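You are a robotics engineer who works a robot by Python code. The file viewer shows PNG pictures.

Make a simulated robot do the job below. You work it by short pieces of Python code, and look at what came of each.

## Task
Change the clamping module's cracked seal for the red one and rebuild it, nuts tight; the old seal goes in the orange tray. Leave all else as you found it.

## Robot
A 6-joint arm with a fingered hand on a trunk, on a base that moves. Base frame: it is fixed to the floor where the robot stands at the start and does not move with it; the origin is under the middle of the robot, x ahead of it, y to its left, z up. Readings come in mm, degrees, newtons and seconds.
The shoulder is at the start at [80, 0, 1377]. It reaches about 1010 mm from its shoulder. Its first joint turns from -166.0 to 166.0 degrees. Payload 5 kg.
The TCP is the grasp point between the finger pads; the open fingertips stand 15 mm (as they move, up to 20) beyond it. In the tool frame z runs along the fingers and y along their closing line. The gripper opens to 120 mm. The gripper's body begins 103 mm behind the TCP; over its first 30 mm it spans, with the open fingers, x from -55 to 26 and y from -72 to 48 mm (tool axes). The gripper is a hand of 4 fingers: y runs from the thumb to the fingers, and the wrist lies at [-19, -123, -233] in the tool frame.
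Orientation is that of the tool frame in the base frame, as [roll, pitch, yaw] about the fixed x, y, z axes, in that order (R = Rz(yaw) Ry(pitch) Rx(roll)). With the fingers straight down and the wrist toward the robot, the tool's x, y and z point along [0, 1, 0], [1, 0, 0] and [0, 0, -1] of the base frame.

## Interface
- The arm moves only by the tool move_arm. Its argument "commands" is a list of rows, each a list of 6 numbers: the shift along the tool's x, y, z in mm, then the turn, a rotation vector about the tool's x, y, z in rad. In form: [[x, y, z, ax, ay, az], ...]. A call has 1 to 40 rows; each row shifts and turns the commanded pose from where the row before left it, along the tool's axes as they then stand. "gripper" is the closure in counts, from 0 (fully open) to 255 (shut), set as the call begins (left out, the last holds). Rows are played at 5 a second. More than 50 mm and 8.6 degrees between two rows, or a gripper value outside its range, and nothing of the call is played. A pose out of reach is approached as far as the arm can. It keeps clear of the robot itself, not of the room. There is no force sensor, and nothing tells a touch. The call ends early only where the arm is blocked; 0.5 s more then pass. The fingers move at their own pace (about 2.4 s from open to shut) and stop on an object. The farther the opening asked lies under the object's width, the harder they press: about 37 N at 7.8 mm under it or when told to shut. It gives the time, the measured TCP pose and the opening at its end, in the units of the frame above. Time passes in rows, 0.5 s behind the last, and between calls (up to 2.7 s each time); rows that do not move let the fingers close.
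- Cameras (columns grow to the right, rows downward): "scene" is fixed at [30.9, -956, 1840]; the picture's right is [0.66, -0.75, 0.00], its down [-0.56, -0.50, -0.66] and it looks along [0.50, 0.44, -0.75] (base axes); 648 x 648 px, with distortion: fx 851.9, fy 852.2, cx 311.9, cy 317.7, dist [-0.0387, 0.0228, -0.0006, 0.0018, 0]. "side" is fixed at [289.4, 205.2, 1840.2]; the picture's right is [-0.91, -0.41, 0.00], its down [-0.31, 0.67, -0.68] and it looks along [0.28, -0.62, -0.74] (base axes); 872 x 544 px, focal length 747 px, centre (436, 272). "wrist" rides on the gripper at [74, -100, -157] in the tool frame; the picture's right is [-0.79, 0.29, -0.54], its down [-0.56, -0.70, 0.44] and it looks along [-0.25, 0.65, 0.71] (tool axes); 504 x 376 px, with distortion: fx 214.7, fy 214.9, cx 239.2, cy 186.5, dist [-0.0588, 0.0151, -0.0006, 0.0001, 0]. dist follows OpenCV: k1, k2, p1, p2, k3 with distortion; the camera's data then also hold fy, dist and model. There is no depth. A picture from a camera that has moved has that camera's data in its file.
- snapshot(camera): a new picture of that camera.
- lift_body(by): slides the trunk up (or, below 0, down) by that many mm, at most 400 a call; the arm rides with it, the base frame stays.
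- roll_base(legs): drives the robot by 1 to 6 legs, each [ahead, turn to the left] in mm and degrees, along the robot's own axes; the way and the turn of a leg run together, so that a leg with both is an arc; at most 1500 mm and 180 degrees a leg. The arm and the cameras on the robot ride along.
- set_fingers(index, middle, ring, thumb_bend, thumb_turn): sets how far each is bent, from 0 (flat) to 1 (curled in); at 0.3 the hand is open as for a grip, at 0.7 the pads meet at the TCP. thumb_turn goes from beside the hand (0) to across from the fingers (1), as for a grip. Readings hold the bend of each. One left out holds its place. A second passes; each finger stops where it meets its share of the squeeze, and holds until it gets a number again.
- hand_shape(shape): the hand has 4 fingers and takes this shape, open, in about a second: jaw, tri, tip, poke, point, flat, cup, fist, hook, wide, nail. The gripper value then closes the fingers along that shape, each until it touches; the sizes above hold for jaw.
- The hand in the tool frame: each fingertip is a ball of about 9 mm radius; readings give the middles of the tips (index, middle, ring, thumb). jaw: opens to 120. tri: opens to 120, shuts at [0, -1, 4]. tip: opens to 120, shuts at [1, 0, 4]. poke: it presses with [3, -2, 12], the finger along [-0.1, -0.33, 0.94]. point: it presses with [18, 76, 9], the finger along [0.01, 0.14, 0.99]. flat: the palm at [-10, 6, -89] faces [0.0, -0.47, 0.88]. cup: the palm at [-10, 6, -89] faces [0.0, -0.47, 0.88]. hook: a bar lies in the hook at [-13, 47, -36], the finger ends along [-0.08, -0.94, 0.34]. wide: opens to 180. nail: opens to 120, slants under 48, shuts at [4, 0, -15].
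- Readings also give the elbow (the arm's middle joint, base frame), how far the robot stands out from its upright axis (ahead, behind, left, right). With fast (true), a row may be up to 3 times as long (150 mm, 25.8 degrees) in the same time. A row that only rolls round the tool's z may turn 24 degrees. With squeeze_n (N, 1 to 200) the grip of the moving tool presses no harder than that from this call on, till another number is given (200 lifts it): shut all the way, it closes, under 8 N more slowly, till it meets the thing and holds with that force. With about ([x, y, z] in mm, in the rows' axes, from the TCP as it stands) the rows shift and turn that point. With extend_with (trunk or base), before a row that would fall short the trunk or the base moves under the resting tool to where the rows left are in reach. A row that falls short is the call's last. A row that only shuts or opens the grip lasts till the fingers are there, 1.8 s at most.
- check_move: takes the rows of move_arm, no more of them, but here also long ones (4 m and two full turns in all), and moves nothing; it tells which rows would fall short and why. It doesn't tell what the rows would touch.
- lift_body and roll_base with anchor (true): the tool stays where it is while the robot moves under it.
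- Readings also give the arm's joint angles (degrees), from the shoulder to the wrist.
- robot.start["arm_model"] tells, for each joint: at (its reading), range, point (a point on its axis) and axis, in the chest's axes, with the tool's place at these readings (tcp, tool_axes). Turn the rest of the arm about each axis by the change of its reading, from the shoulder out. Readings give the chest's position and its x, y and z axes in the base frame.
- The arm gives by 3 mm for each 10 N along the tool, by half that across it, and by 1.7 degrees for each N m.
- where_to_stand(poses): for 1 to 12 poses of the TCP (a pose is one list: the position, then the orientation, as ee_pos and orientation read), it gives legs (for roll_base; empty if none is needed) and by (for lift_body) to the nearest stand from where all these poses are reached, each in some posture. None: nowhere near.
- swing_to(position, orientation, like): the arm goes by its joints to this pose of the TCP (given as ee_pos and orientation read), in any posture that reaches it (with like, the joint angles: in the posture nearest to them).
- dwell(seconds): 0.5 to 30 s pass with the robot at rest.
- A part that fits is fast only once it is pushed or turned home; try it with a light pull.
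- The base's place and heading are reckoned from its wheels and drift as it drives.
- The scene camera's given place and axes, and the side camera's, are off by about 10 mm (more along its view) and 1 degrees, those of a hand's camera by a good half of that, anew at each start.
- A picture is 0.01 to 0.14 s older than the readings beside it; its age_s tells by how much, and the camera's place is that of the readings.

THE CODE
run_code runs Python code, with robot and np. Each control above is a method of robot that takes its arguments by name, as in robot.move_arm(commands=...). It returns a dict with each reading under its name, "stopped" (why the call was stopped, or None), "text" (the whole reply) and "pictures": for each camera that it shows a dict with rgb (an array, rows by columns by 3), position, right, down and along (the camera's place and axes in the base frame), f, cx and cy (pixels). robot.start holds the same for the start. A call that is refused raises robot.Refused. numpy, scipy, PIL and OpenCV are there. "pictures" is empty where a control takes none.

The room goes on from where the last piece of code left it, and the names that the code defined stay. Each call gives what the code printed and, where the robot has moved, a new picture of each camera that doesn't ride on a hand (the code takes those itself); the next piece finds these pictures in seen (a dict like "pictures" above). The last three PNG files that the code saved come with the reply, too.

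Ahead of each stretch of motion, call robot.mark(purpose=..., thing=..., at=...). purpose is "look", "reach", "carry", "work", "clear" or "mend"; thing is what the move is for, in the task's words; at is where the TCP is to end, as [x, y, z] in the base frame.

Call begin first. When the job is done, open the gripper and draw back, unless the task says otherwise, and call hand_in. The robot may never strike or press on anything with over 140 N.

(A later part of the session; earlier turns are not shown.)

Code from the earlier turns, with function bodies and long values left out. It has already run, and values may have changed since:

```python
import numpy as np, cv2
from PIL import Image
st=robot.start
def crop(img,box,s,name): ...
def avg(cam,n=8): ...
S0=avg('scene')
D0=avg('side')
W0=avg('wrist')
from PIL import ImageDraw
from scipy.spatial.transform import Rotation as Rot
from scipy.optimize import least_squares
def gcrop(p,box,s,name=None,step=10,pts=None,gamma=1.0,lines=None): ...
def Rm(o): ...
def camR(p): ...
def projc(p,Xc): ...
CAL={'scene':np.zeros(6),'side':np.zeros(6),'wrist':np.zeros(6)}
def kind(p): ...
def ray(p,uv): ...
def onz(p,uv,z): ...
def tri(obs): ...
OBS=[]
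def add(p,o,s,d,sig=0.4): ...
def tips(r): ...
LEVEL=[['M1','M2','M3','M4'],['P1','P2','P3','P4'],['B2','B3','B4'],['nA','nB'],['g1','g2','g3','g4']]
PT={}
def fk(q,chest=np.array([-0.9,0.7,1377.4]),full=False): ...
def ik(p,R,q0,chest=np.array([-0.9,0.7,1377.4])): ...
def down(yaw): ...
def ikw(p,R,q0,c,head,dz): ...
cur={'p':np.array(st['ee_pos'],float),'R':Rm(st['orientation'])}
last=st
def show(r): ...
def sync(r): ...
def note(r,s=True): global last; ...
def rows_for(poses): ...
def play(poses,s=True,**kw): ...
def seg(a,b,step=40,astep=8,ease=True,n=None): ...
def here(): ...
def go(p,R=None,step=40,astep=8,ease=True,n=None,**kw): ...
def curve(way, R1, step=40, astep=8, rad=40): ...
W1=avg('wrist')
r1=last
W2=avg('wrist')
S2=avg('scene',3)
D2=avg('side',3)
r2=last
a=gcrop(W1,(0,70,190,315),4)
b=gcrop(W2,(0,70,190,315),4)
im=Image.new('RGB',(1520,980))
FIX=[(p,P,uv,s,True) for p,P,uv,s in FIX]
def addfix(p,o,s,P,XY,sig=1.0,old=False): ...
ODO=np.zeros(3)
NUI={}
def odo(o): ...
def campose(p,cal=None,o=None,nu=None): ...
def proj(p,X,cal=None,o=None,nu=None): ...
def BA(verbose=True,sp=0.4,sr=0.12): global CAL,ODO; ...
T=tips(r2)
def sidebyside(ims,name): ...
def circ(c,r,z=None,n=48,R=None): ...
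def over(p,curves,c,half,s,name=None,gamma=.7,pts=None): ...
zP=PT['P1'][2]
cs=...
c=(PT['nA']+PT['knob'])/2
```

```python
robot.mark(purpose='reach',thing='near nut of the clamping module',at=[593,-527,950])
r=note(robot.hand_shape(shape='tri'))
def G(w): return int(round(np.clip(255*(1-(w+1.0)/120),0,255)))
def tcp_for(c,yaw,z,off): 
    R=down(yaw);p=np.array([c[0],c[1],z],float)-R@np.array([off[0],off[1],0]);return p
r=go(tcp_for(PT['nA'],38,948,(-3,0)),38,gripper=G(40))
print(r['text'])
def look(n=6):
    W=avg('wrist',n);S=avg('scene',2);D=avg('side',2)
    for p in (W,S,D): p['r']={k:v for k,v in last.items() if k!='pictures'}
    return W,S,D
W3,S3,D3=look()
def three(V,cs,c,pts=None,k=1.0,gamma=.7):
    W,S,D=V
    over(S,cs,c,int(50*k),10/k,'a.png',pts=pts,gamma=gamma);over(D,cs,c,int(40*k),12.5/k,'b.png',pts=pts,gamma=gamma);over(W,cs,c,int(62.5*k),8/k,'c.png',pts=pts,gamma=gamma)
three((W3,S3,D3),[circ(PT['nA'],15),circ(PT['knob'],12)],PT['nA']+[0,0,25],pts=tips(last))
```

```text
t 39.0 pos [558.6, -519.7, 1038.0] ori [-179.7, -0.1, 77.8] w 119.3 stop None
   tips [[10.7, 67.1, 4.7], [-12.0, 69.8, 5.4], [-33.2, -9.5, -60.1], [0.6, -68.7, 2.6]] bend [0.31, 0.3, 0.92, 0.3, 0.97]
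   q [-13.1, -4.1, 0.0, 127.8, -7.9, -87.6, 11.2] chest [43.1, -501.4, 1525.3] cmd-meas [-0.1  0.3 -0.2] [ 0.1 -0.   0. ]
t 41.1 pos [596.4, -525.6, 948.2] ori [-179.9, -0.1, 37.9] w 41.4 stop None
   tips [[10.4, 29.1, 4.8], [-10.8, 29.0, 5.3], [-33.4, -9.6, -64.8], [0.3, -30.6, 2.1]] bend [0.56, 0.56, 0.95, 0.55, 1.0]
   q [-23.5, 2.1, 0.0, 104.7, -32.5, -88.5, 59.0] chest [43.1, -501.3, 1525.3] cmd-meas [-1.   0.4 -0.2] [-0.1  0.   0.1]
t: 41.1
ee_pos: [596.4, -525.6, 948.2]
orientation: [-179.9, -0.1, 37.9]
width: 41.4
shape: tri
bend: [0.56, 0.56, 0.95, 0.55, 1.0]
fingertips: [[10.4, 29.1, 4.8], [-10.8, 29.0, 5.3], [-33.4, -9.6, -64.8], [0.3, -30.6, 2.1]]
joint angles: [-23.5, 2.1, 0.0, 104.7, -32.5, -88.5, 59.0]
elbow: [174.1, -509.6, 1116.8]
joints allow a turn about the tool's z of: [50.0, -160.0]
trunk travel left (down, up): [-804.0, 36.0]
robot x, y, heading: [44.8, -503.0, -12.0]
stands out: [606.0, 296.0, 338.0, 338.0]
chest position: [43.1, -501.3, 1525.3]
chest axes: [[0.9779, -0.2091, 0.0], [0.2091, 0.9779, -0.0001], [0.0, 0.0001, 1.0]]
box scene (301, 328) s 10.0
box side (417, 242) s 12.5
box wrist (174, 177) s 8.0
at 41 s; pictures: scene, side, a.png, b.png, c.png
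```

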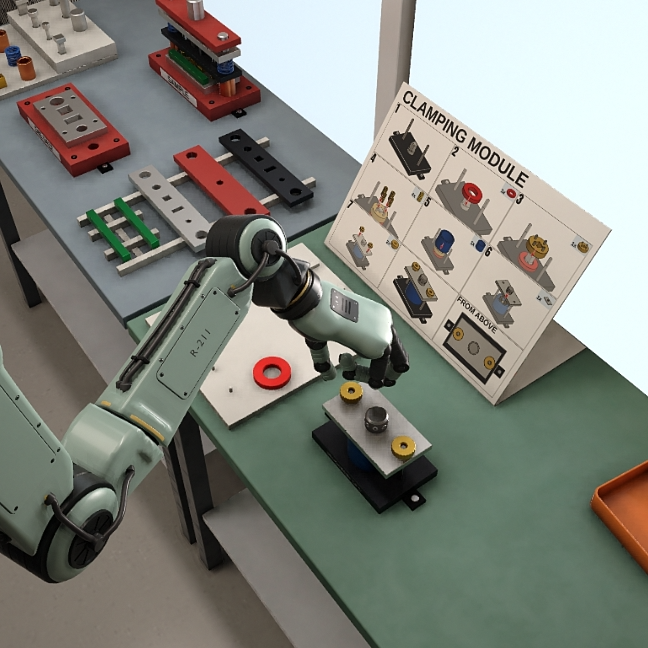

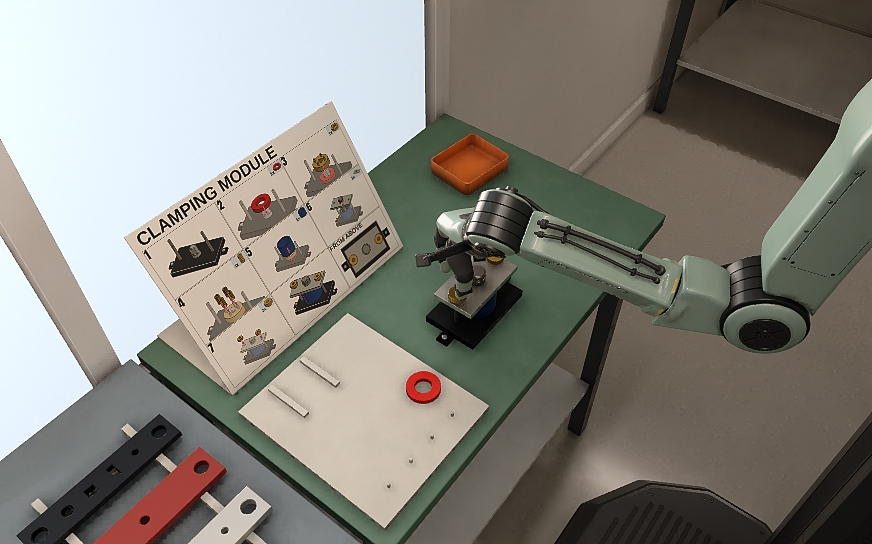

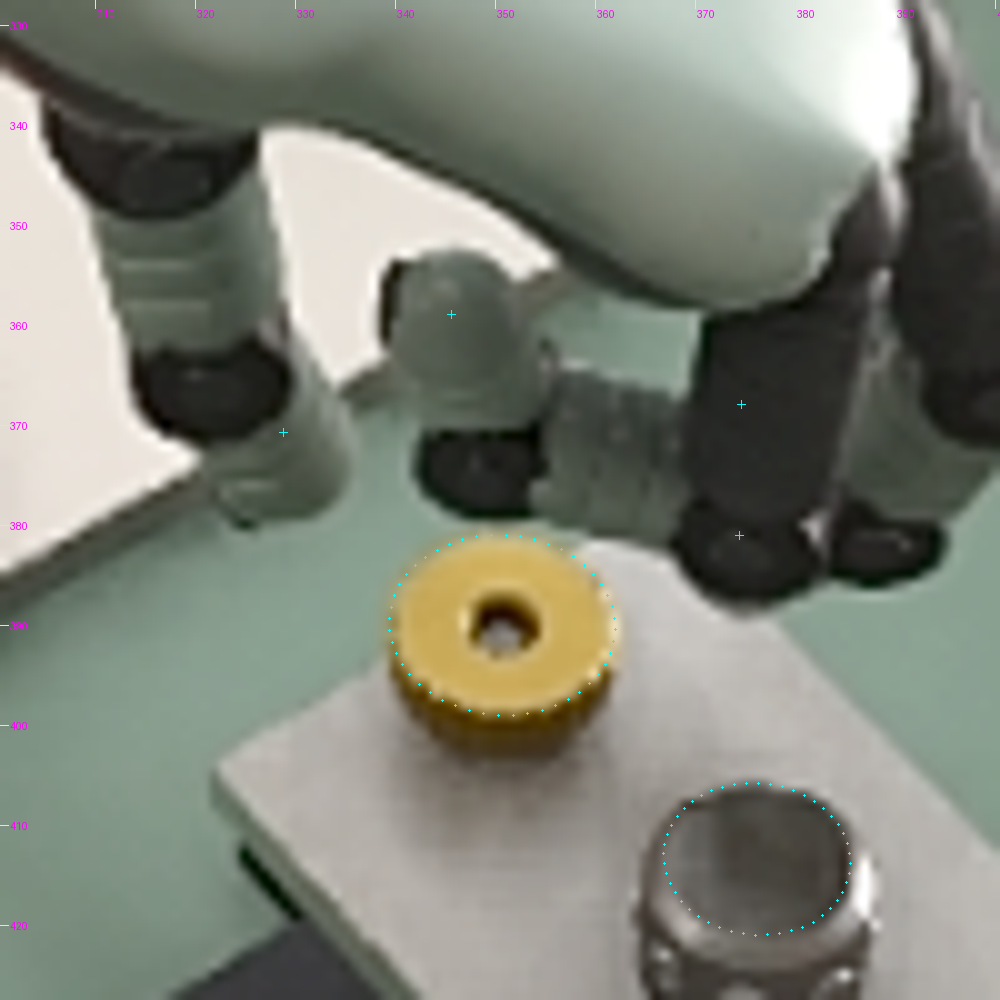

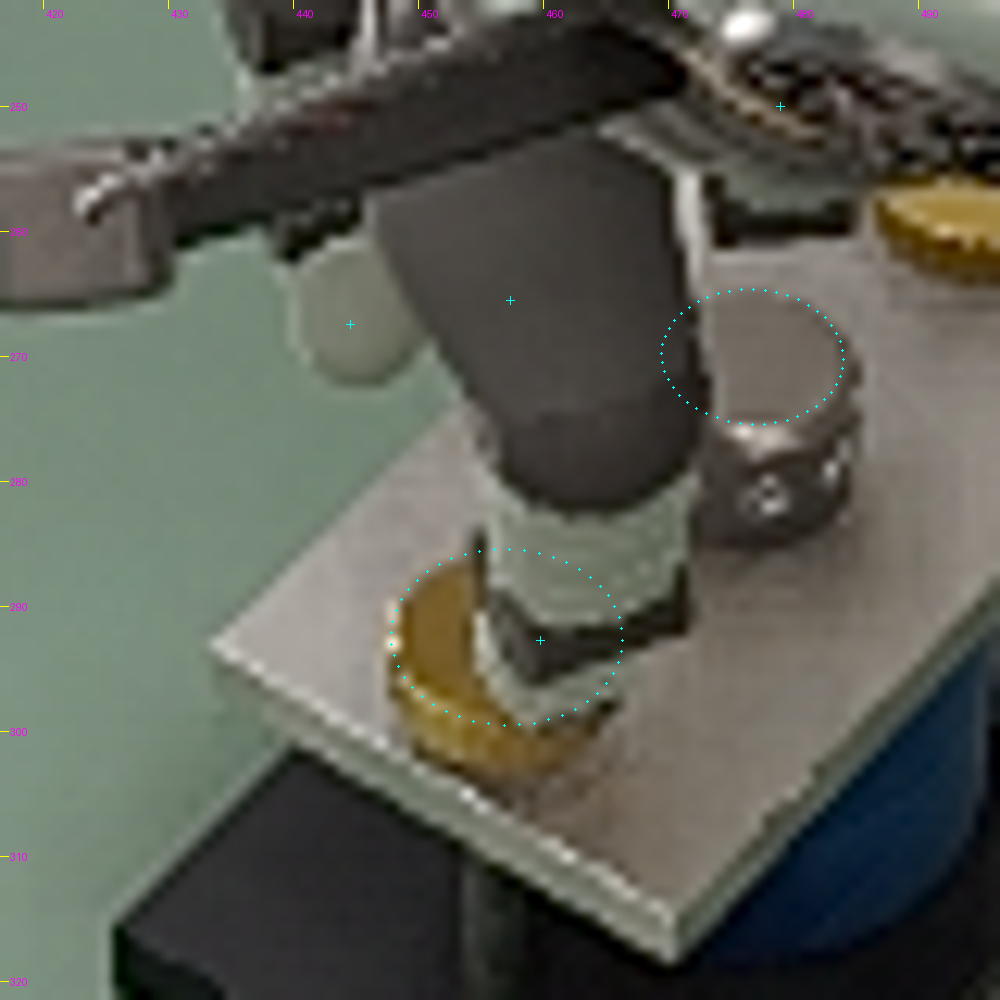

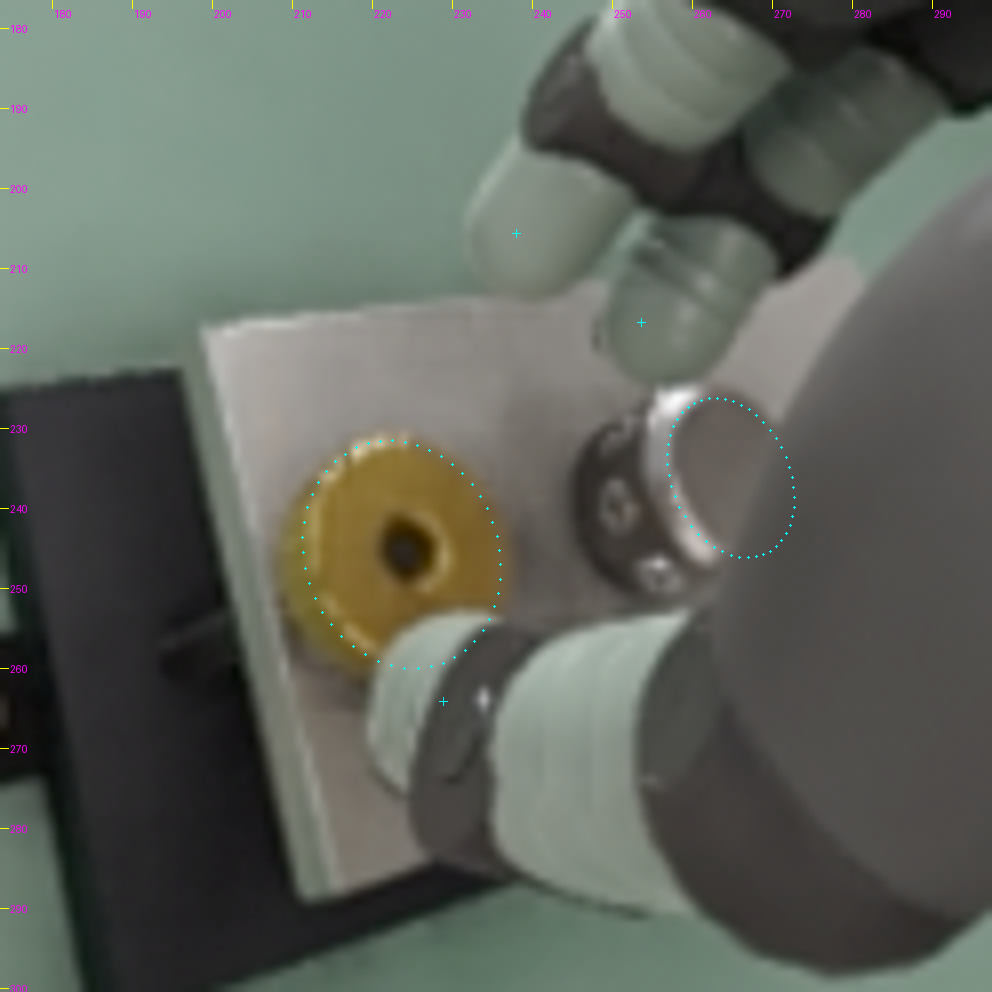

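```python
def sheet(p,names,name='a.png',h=10,s=10,gamma=.7,cols=6):
    ims=[];info={}
    for n in names:
        t,R=campose(p)
        if ((PT[n]-t)@R)[2]<30: continue
        u,v=proj(p,PT[n])[0]
        H_,W_=p['rgb'].shape[:2]
        if not(h<u<W_-h and h<v<H_-h): continue
        M=np.float32([[s,0,h*s-u*s],[0,s,h*s-v*s]])
        img=(255*(p['rgb']/255.)**gamma).astype(np.uint8)
        im=Image.fromarray(cv2.warpAffine(img,M,(2*h*s,2*h*s),flags=cv2.INTER_CUBIC));d=ImageDraw.Draw(im)
        d.line([h*s-5,h*s,h*s+5,h*s],fill=(0,255,255));d.line([h*s,h*s-5,h*s,h*s+5],fill=(0,255,255));d.text((3,3),n,fill=(255,0,255))
        i=len(ims);info[n]=(u,v,(i%cols)*2*h*s+h*s,(i//cols)*2*h*s+h*s,s);ims.append(im)
    out=Image.new('RGB',(cols*2*h*s,((len(ims)+cols-1)//cols)*2*h*s))
    for i,im in enumerate(ims): out.paste(im,((i%cols)*2*h*s,(i//cols)*2*h*s))
    out.save(name);p['sheet']=info
def pick(p,d,sig=0.4):
    for n,(X,Y) in d.items():
        u,v,X0,Y0,s=p['sheet'][n];OBS.append((p,n,np.array([u+(X-X0)/s,v+(Y-Y0)/s]),sig))
ALLN=['nA','nB','knob','P1','P2','P3','P4','B2b','sA','M1','M2','M3','M4','red','g3','g4','SH2','SH3','SH4']
sheet(W3,ALLN);gcrop(W3,(0,0,504,376),2.5,'b.png',step=20)
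```

```text
at 41 s; pictures: a.png, b.png
```

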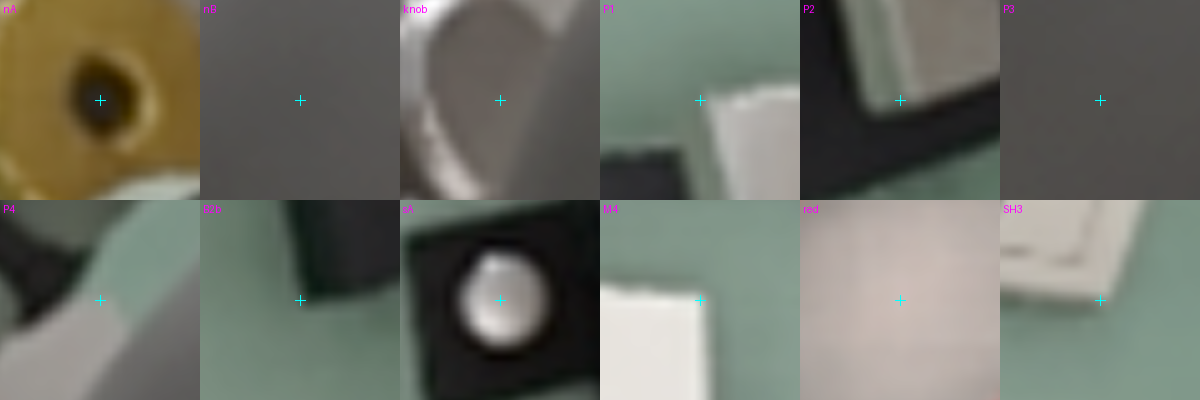

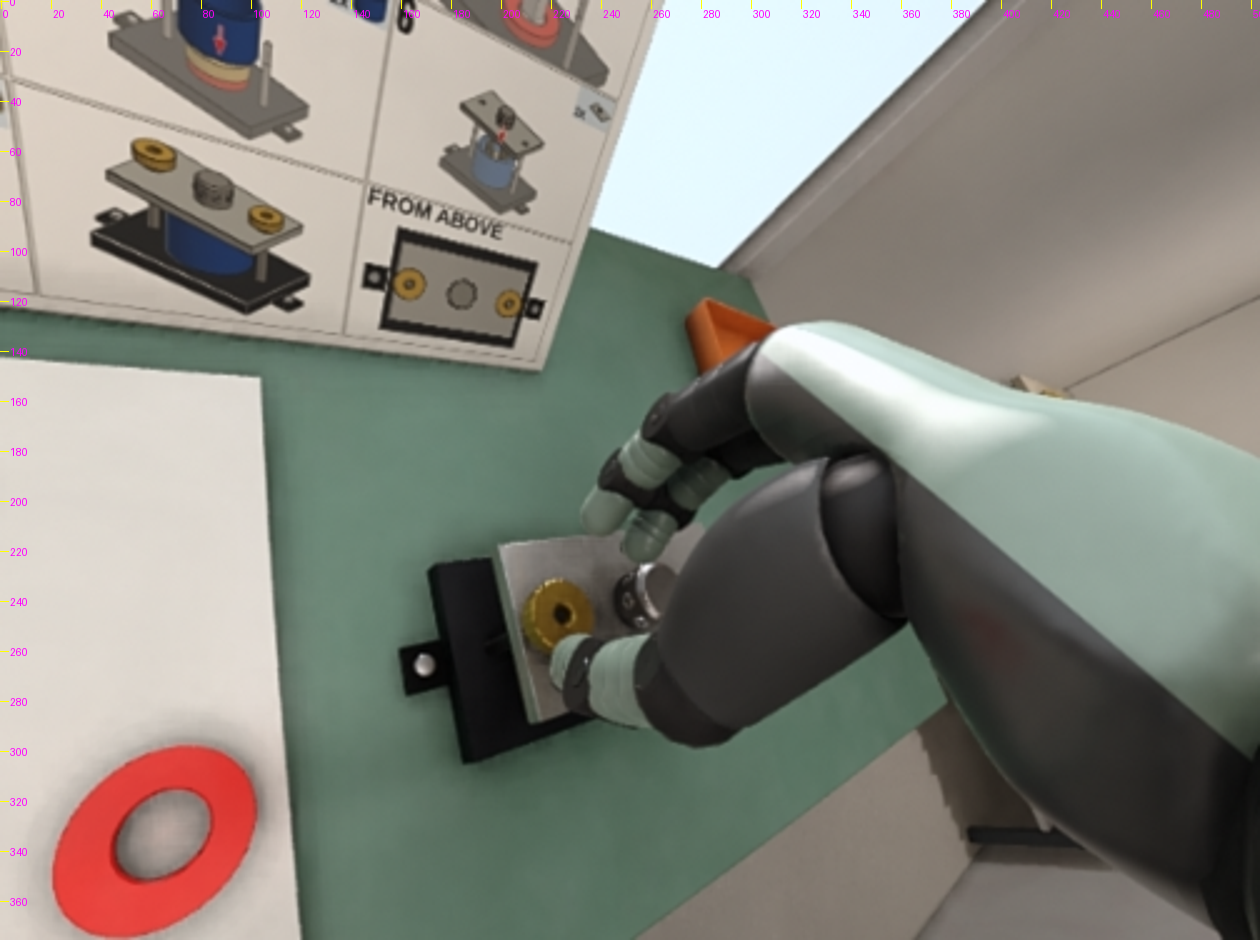

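```python
pick(W3,dict(nA=(110,100),P1=(706,95),P2=(915,108),B2b=(307,304),sA=(504,299),M4=(706,295),SH3=(1106,300)))
T=tips(last)
addfix(W3,(174,177),8,T[0],(527,238));addfix(W3,(174,177),8,T[1],(657,325));addfix(D3,(417,242),12.5,T[0],(357,322));addfix(S3,(301,328),10,T[2],(452,310))
BA(['nA','nB','knob','P1','B2','B2b','M3','red'])
ERR=np.zeros(3)
def resync():
    # in free air: take the measured pose as the commanded one
    sync(last)
resync()
OFF=(0,0.5)
robot.mark(purpose='reach',thing='near nut of the clamping module',at=[593,-527,912])
zg=PT['nA'][2]-4+4
r=go(tcp_for(PT['nA'],32,zg,OFF),32,step=12,gripper=G(36))
V=look();three(V,[circ(PT['nA'],15),circ(PT['knob'],12)],PT['nA'],pts=tips(last),k=.8)
```

```text
{'scene': array([-2.87,  2.62, 30.06,  0.6 ,  0.26,  0.45]), 'side': array([ 0.32,  0.77,  9.86, -0.46, -0.35, -0.29]), 'wrist': array([-3.41, -3.16, -2.44, -0.11,  0.47, -0.18])} odo [ 0.3   4.9  -0.19] wsd [0.76 0.7  0.99 0.14 0.15 0.14]
  nui [-0.17 -0.03  0.15  0.04 -0.04  0.01]
  nui [ 0.1   0.03 -0.08 -0.    0.01 -0.05]
  nui [-0.01 -0.32  0.27 -0.07  0.03  0.02]
  nui [ 0.13  0.14 -0.34  0.    0.01  0.02]
B2 [ 549.2 -495.9  835.3] [0.8 0.7 1.1] [0.1, 0.1]
B2b [ 549.3 -496.   821.7] [0.6 0.7 1.1] [0.1, 0.3, 0.3, 0.1, 0.2]
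M3 [ 481.5 -400.9  831.5] [0.8 0.8 1.1] [0.5, 0.3, 0.0, 0.2, 0.2]
P1 [ 633.4 -521.9  895.9] [0.6 0.6 0.8] [0.4, 0.2, 0.6, 0.1, 0.4]
knob [ 580.8 -579.1  919.7] [0.6 0.6 1. ] [0.2, 0.4, 0.2, 0.4]
nA [ 593.  -527.   912.3] [0.5 0.6 0.8] [0.2, 0.3, 0.3, 0.2, 0.3, 0.1]
nB [ 569.6 -631.8  912.3] [0.7 0.7 0.8] [0.2, 0.2]
red [ 586.9 -384.7  840.9] [0.8 0.8 1.1] [0.5, 0.2, 0.3, 0.1, 0.3]
fix [('wr', [0.5, 0.2]), ('wr', [0.2, 0.8]), ('wr', [0.0, 1.3]), ('si', [0.8, -0.1]), ('si', [0.7, 0.1]), ('sc', [0.7, -0.2]), ('sc', [0.4, -0.3]), ('sc', [0.7, 0.2]), ('sc', [-0.1, -0.2]), ('si', [-0.8, 0.5]), ('si', [-0.2, 0.6]), ('si', [0.5, 0.2]), ('si', [0.9, -1.0]), ('wr', [0.5, -1.1]), ('wr', [0.2, -0.9]), ('wr', [-0.8, -0.6]), ('wr', [-1.4, -0.3]), ('si', [-0.5, 0.3]), ('sc', [0.0, 0.5])]
t 42.4 pos [592.0, -526.2, 912.6] ori [179.7, 0.1, 31.8] w 37.5 stop None
   tips [[10.9, 28.4, 5.0], [-11.4, 27.7, 5.3], [-33.1, -7.4, -65.7], [0.2, -28.7, 2.9]] bend [0.57, 0.58, 0.95, 0.57, 1.0]
   q [-24.8, 2.6, 0.0, 98.0, -35.1, -87.3, 68.2] chest [43.2, -501.4, 1525.3] cmd-meas [ 0.7 -0.4 -0.3] [0.3 0.1 0.2]
box scene (310, 349) s 12.5
box side (425, 260) s 15.625
box wrist (191, 180) s 10.0
at 42 s; pictures: scene, side, a.png, b.png, c.png
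```

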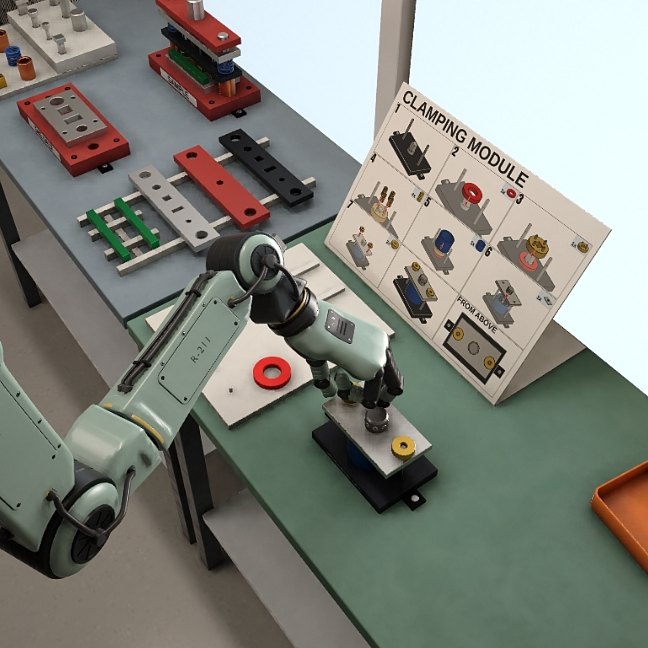

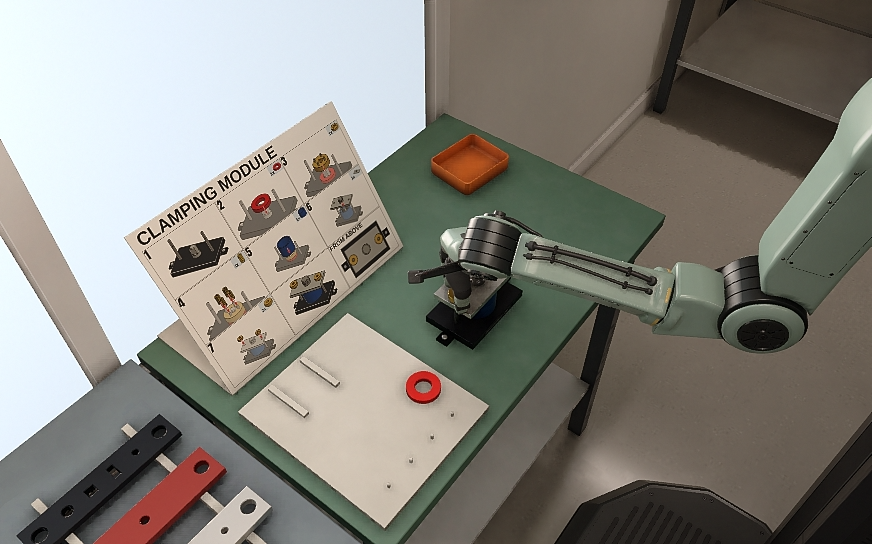

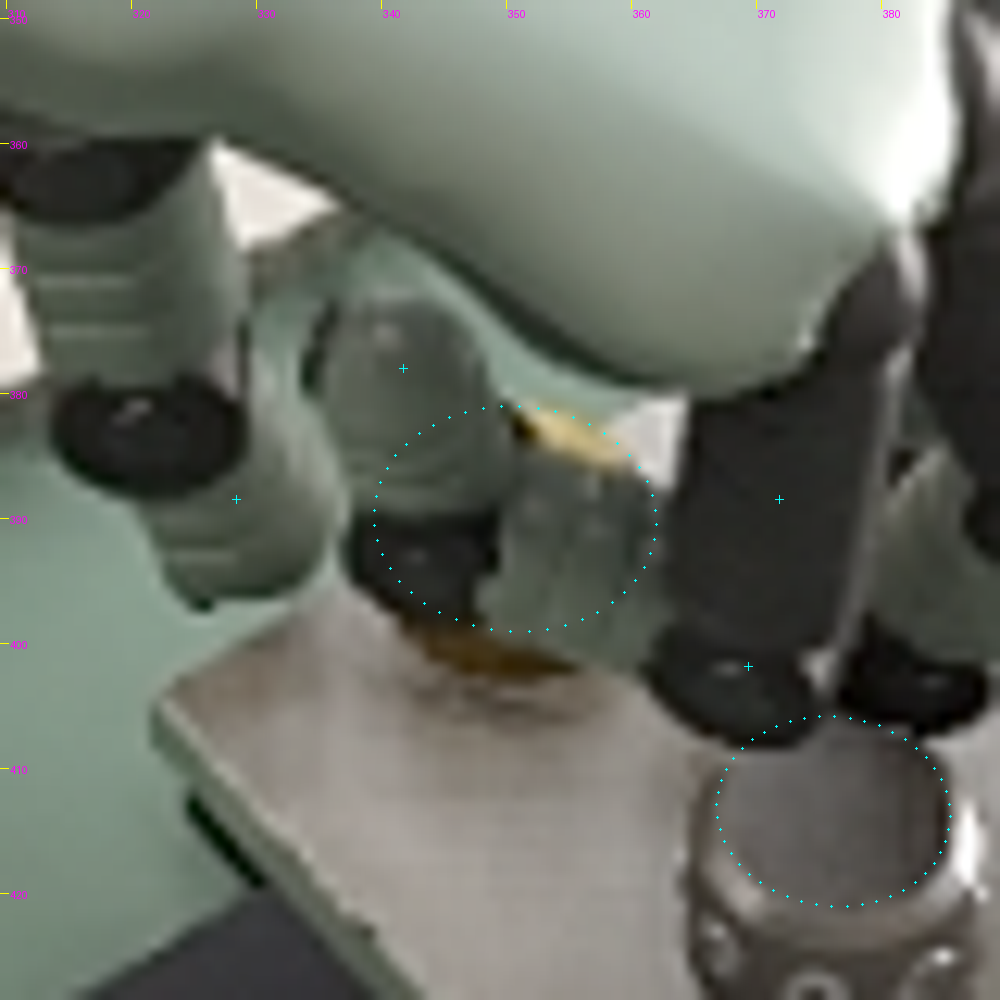

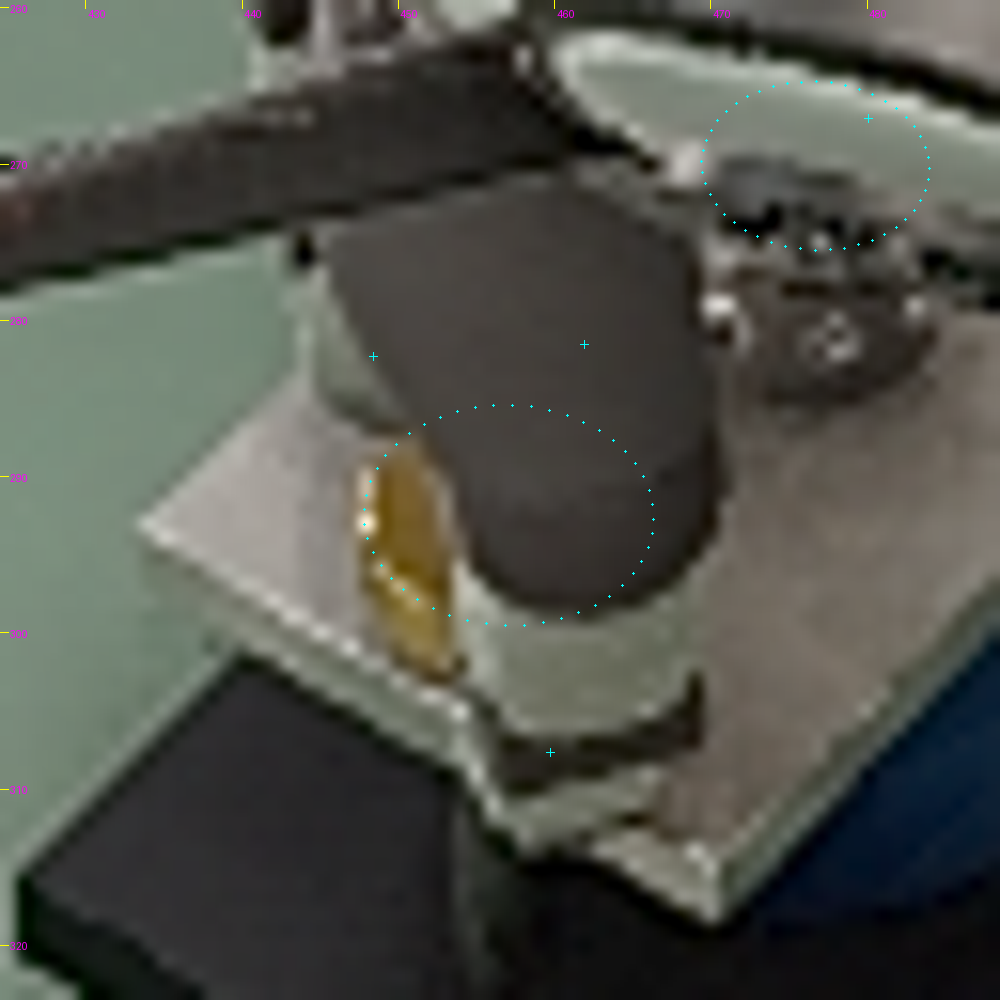

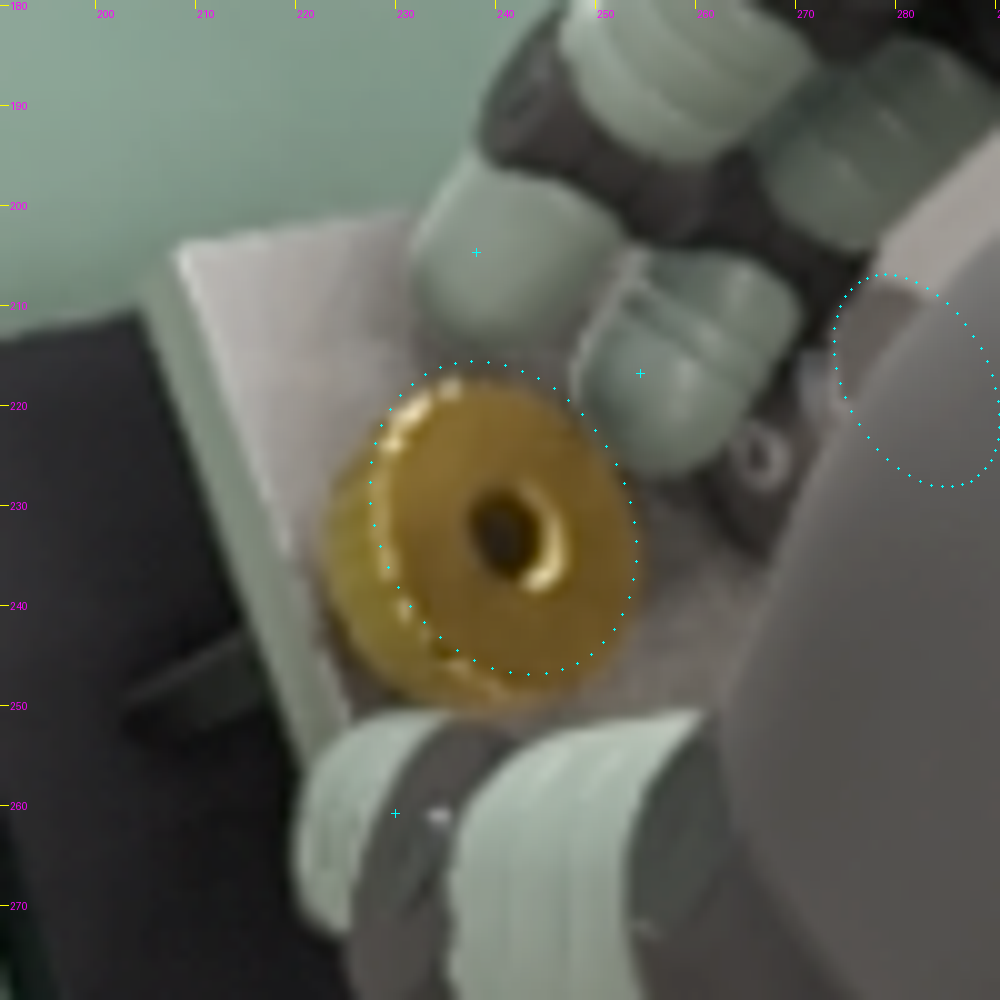

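```python
V4=V
def grip(w,n=1,s=True,**kw):
    r=robot.move_arm(commands=[[0,0,0,0,0,0]]*n,gripper=G(w) if w is not None else 255,**kw);return note(r,s)
def ccen(r):
    t=np.array(r['fingertips'])[[0,1,3],:2]
    A=2*(t[1:]-t[0]);b=(t[1:]**2).sum(1)-(t[0]**2).sum();c=np.linalg.solve(A,b)
    return c,np.linalg.norm(t[0]-c)
robot.mark(purpose='work',thing='near nut of the clamping module',at=[593,-527,912])
r=grip(17,2,squeeze_n=30);print(ccen(r))
V5=look();over(V5[0],[circ(PT['nA'],15)],PT['nA'],50,10,'a.png',pts=tips(r))
```

```text
t 44.1 pos [592.1, -525.9, 912.6] ori [179.7, 0.1, 31.8] w 21.2 stop None
   tips [[10.6, 19.1, 5.1], [-12.6, 17.1, 3.9], [-33.1, -6.6, -74.5], [0.0, -21.6, 2.7]] bend [0.63, 0.65, 1.0, 0.62, 1.0]
   q [-24.8, 2.6, 0.0, 98.0, -35.1, -87.3, 68.2] chest [43.2, -501.1, 1525.3] cmd-meas [ 0.6 -0.7 -0.3] [0.3 0.1 0.2]
(array([ 0.56, -0.02]), np.float64(21.5913564421894))
box wrist (191, 180) s 10
at 44 s; pictures: scene, side, a.png
```

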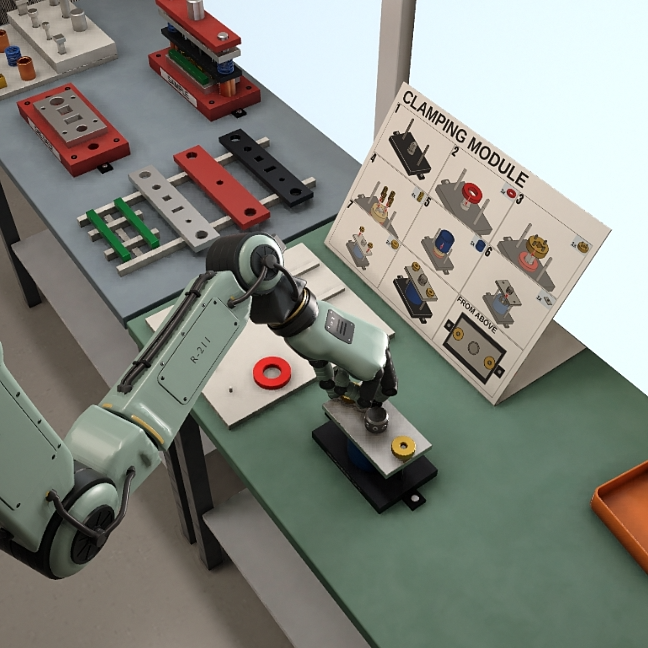

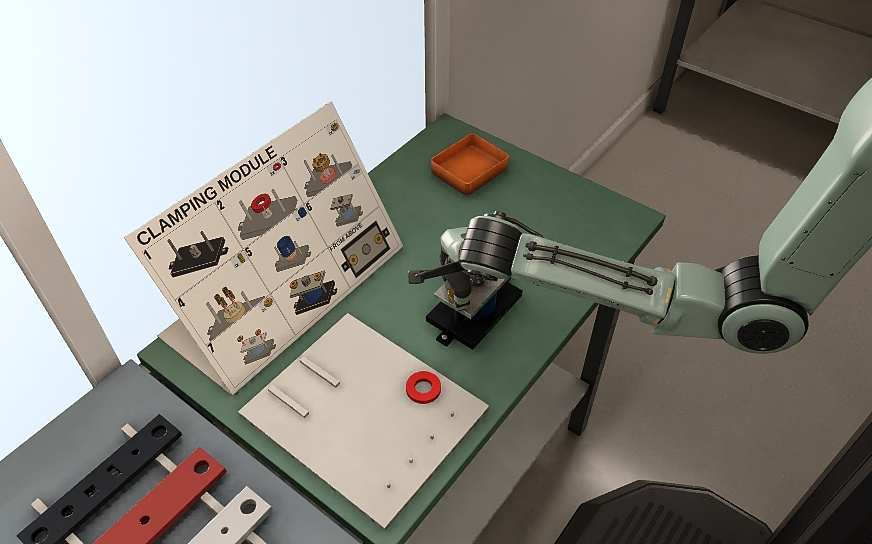

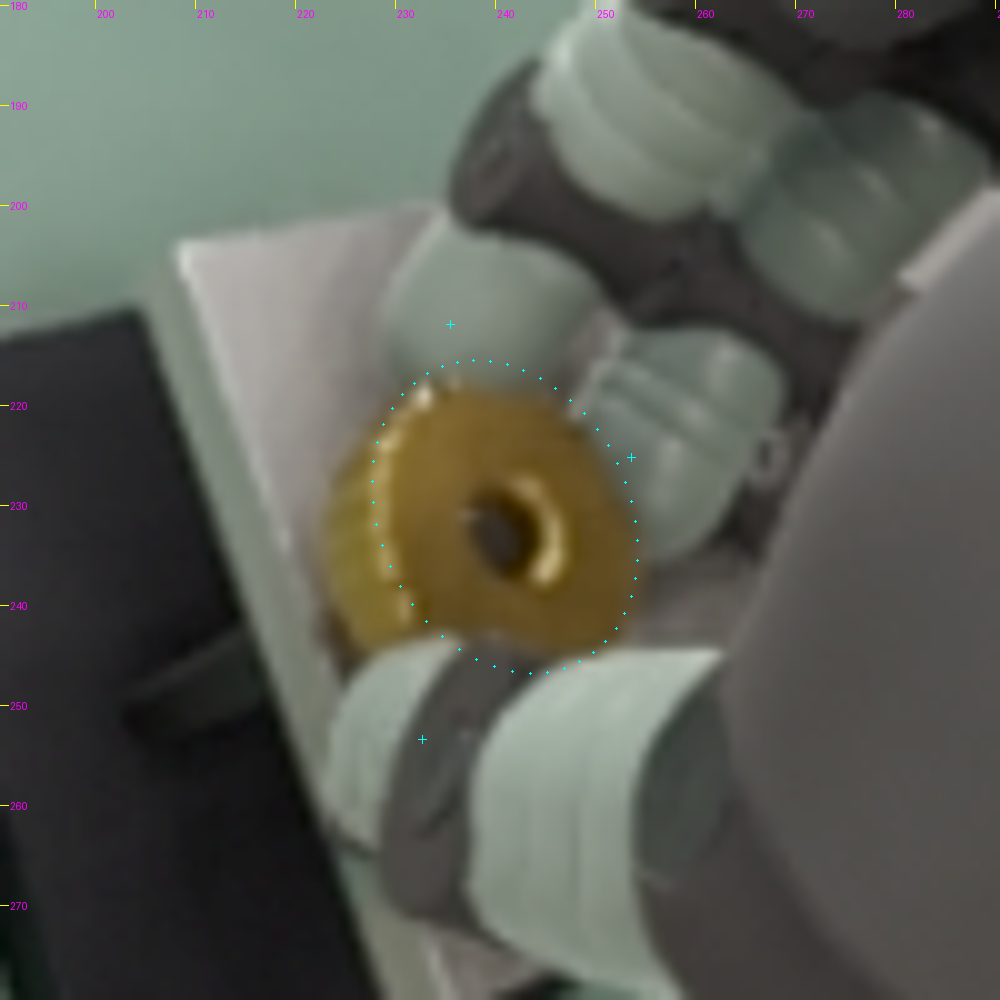

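```python
def yaw_now(): return np.degrees(np.arctan2(cur['R'][1,0],cur['R'][0,0]))
def roll(deg,mx=12,pre=0,dz=0,s=True,**kw):
    # turn about the tool's own axis; deg>0 is counter-clockwise seen from above
    n=int(np.ceil(abs(deg)*1.25/mx));t=np.arange(n+1)/n;t=0.5*(3*t*t-2*t**3)+0.5*t
    p,R=here();poses=[(p,R)]*pre+[(p+[0,0,dz*k],R@Rot.from_rotvec([0,0,-np.radians(deg*k)]).as_matrix()) for k in t[1:]]
    return play(poses,s,**kw)
r=roll(105,pre=1,gripper=G(8),squeeze_n=30);print(ccen(r));print(r['text'].split('joints allow')[1][:60])
V6=look();three(V6,[circ(PT['nA'],15),circ(PT['knob'],12)],PT['nA'],pts=tips(last),k=.8)
```

```text
t 47.0 pos [593.7, -527.4, 912.1] ori [179.9, 0.4, 137.4] w 17.6 stop None
   tips [[11.4, 18.3, 4.7], [-12.6, 17.1, 3.9], [-33.2, -5.1, -77.6], [-1.3, -20.3, 3.0]] bend [0.64, 0.65, 1.0, 0.62, 1.0]
   q [3.4, 5.0, 0.0, 95.4, 32.6, -82.4, -62.2] chest [44.3, -501.3, 1524.8] cmd-meas [-1.   0.8  0.2] [ 0.2  0.4 -0.4]
(array([0.26, 0.58]), np.float64(20.935170281937573))
 a turn about the tool's z of: [160.0, -70.0]
trunk travel l
box scene (310, 349) s 12.5
box side (425, 260) s 15.625
box wrist (193, 185) s 10.0
at 47 s; pictures: scene, side, a.png, b.png, c.png
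```

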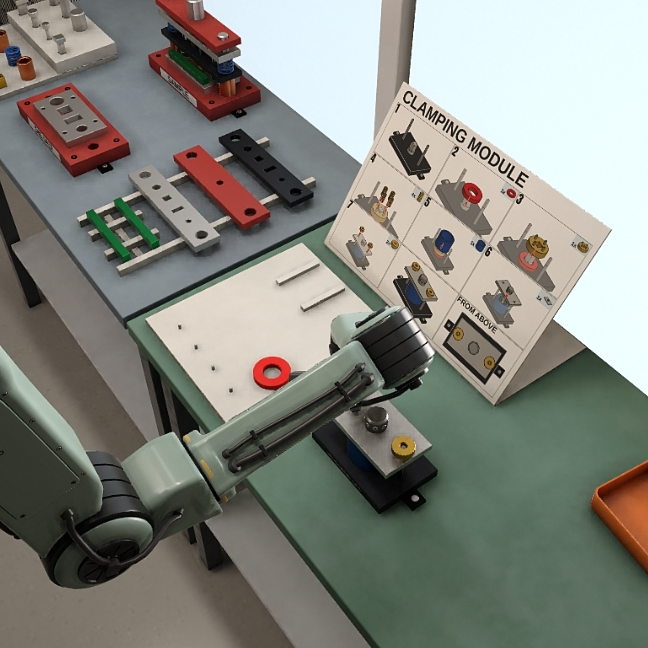

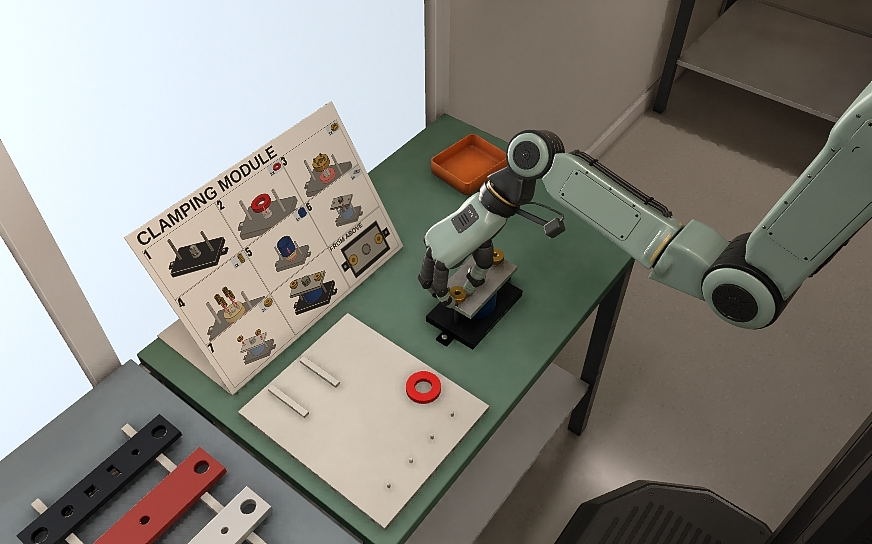

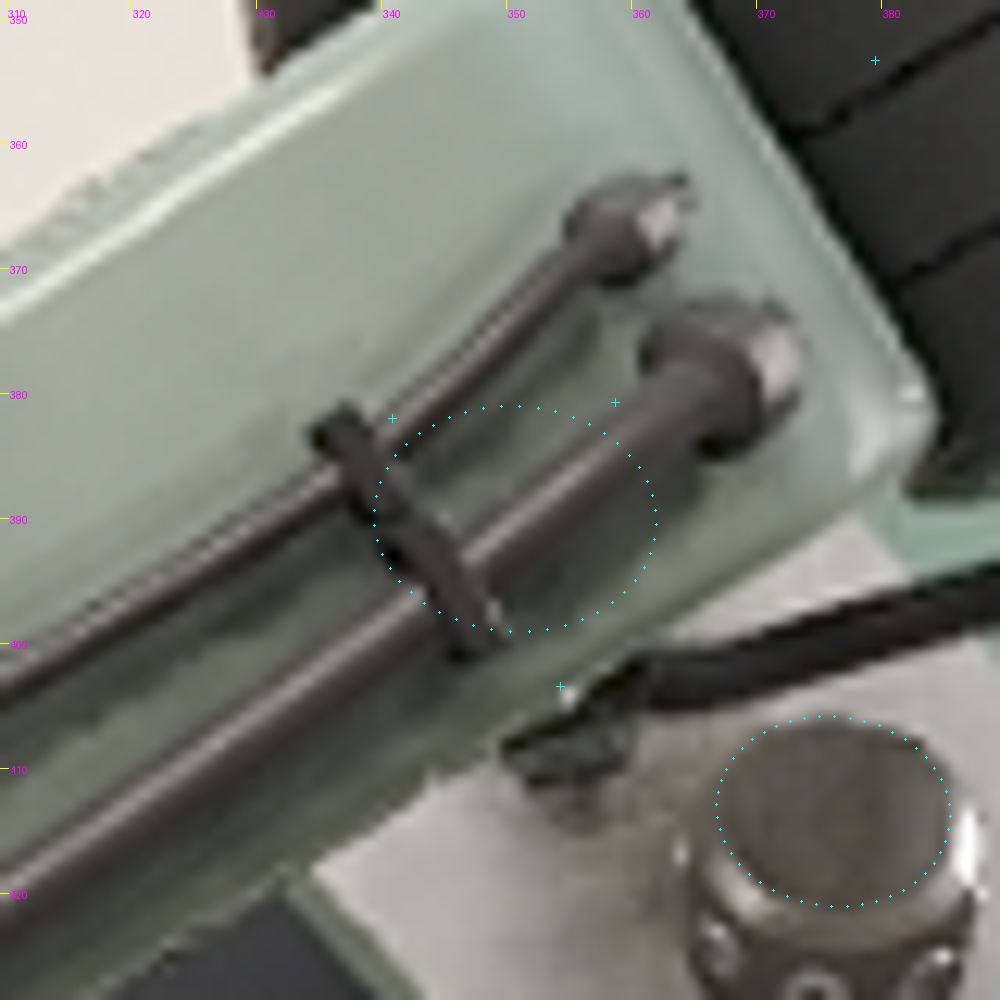

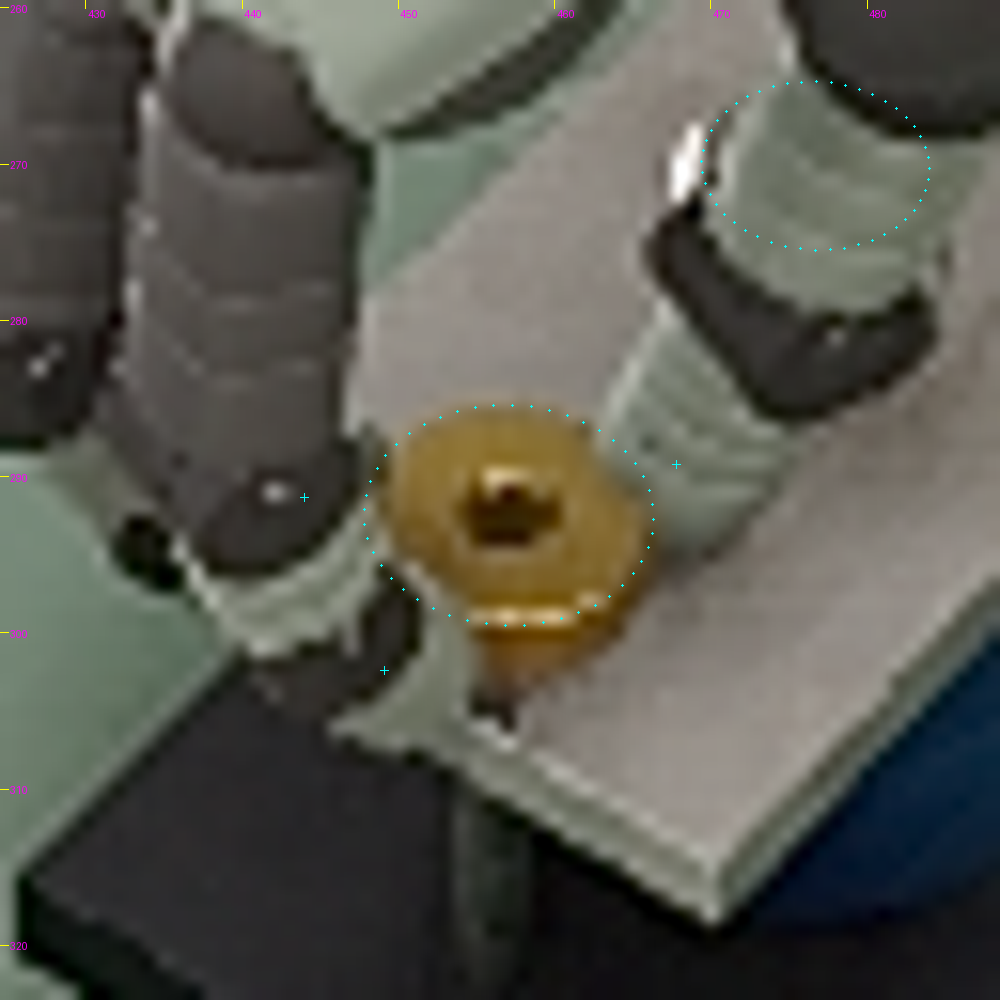

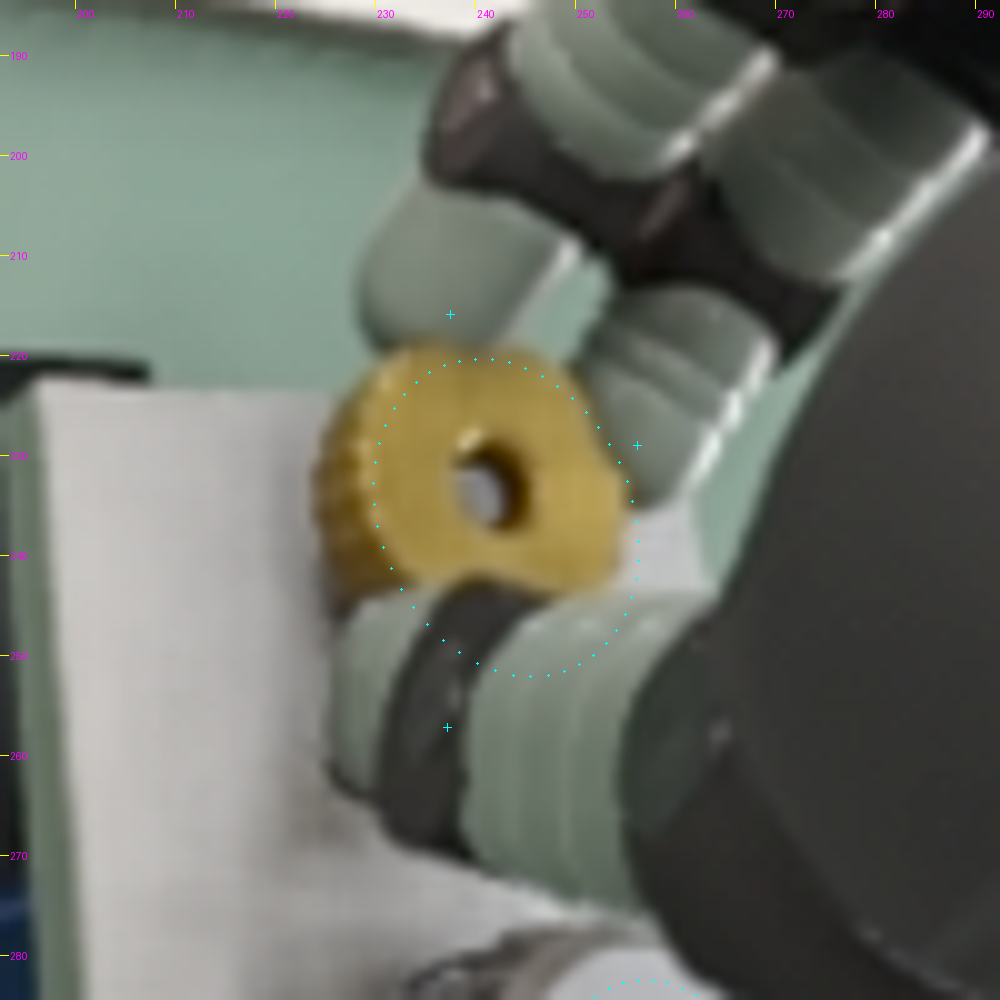

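```python
rs=robot.snapshot(camera='wrist');show(rs)
def camintool(p,r):
    R=Rm(r['orientation']);return R.T@(np.array(p['position'])-r['ee_pos']), R.T@camR(p)
for p,r_ in ((W0,st),(W1,r1),(W2,r2),(W3,W3['r']),(V4[0],V4[0]['r']),(V5[0],V5[0]['r']),(V6[0],V6[0]['r']),(rs['pictures']['wrist'],rs)):
    t,R=camintool(p,r_);print(t,R[:,2]*100,R[:,0]*100,p.get('std'))
```

```text
Traceback (most recent call last):
  File "code20", line 2, in <module>
    rs=robot.snapshot(camera='wrist');show(rs)
                                      ~~~~^^^^
  File "code10", line 6, in show
    print('t',r['t'],'pos',r['ee_pos'],'ori',r['orientation'],'w',r['width'],'stop',r['stopped'])
              ~^^^^^
KeyError: 't'
at 47 s; pictures: none, as the robot has not moved
```

```python
print({k:v for k,v in rs.items() if k!='pictures'})
def camintool(p,r):
    R=Rm(r['orientation']);return R.T@(np.array(p['position'])-r['ee_pos']), R.T@camR(p)
for p,r_ in ((W0,st),(st['pictures']['wrist'],st),(W1,r1),(W2,r2),(W3,W3['r']),(V4[0],V4[0]['r']),(V5[0],V5[0]['r']),(V6[0],V6[0]['r']),(rs['pictures']['wrist'],last)):
    t,R=camintool(p,r_);print(t,R[:,2]*100,R[:,0]*100,p.get('std'),p['position'])
print(last['pictures'].keys())
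for k,p in last['pictures'].items(): print(k,p['position'],p['age_s'])
```

```text
{'stopped': None, 'text': 'taken', 'taken': ''}
[  74.45  -97.83 -157.82] [-25.33  64.95  71.69] [-78.88  29.03 -54.17] 4.540791017256614 [ 188.6 -388.9 1132.1]
[  74.45  -97.83 -157.82] [-25.33  64.95  71.69] [-78.88  29.03 -54.17] None [ 188.6 -388.9 1132.1]
[  73.58 -101.46 -156.5 ] [-25.12  65.25  71.5 ] [-78.82  29.08 -54.24] 8.404584016278195 [ 477.8 -431.3 1195.8]
[  74.84 -100.17 -157.22] [-25.42  65.18  71.45] [-79.01  28.61 -54.21] 5.022288710330847 [ 477.1 -425.8 1195.8]
[  73.16  -99.92 -158.3 ] [-25.43  65.31  71.33] [-78.89  28.66 -54.36] 1.9075326837676756 [ 592.7 -402.2 1106.8]
[  72.17 -101.22 -157.16] [-25.24  65.5   71.22] [-78.73  28.89 -54.48] 3.8088980673501838 [ 599.8 -401.3 1069.1]
[  72.   -101.33 -157.16] [-25.2   65.54  71.2 ] [-78.72  28.91 -54.47] 5.132784754931212 [ 599.7 -401.  1069.1]
[  76.67  -99.09 -158.11] [-25.34  65.32  71.35] [-78.85  28.78 -54.35] 5.201659317368715 [ 469.2 -547.9 1069.5]
[  76.67  -99.09 -158.11] [-25.34  65.32  71.35] [-78.85  28.78 -54.35] None [ 469.2 -547.9 1069.5]
dict_keys([])
at 47 s; pictures: none, as the robot has not moved
```

```python
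MR=camR(dict(right=[-0.7885,0.2886,-0.543],down=np.cross([-0.253,0.653,0.714],[-0.7885,0.2886,-0.543]),along=[-0.253,0.653,0.714]));Mt=np.array([74,-100,-157.3])
def tie(p,r):
    p['r']={k:v for k,v in r.items() if k!='pictures'}
    if 'pos0' not in p: p['pos0']=p['position'];p['R0']=camR(p)
    R=Rm(r['orientation']);p['position']=np.array(r['ee_pos'])+R@Mt;p['_R']=R@MR
for p,r_ in ((W0,st),(W1,r1),(W2,r2),(W3,W3['r']),(V4[0],V4[0]['r']),(V5[0],V5[0]['r']),(V6[0],V6[0]['r'])): tie(p,r_)
def look(n=6):
    W=avg('wrist',n);S=avg('scene',2);D=avg('side',2)
    for p in (W,S,D): p['r']={k:v for k,v in last.items() if k!='pictures'};p['cmd']=here()
    tie(W,last)
    return W,S,D
sheet(V4[0],ALLN+['B2','B3'],'a.png');sheet(V6[0],ALLN+['B2','B3','g1','g2'],'b.png');gcrop(V6[0],(0,0,504,376),2.5,'c.png',step=20)
```

```text
at 47 s; pictures: a.png, b.png, c.png
```

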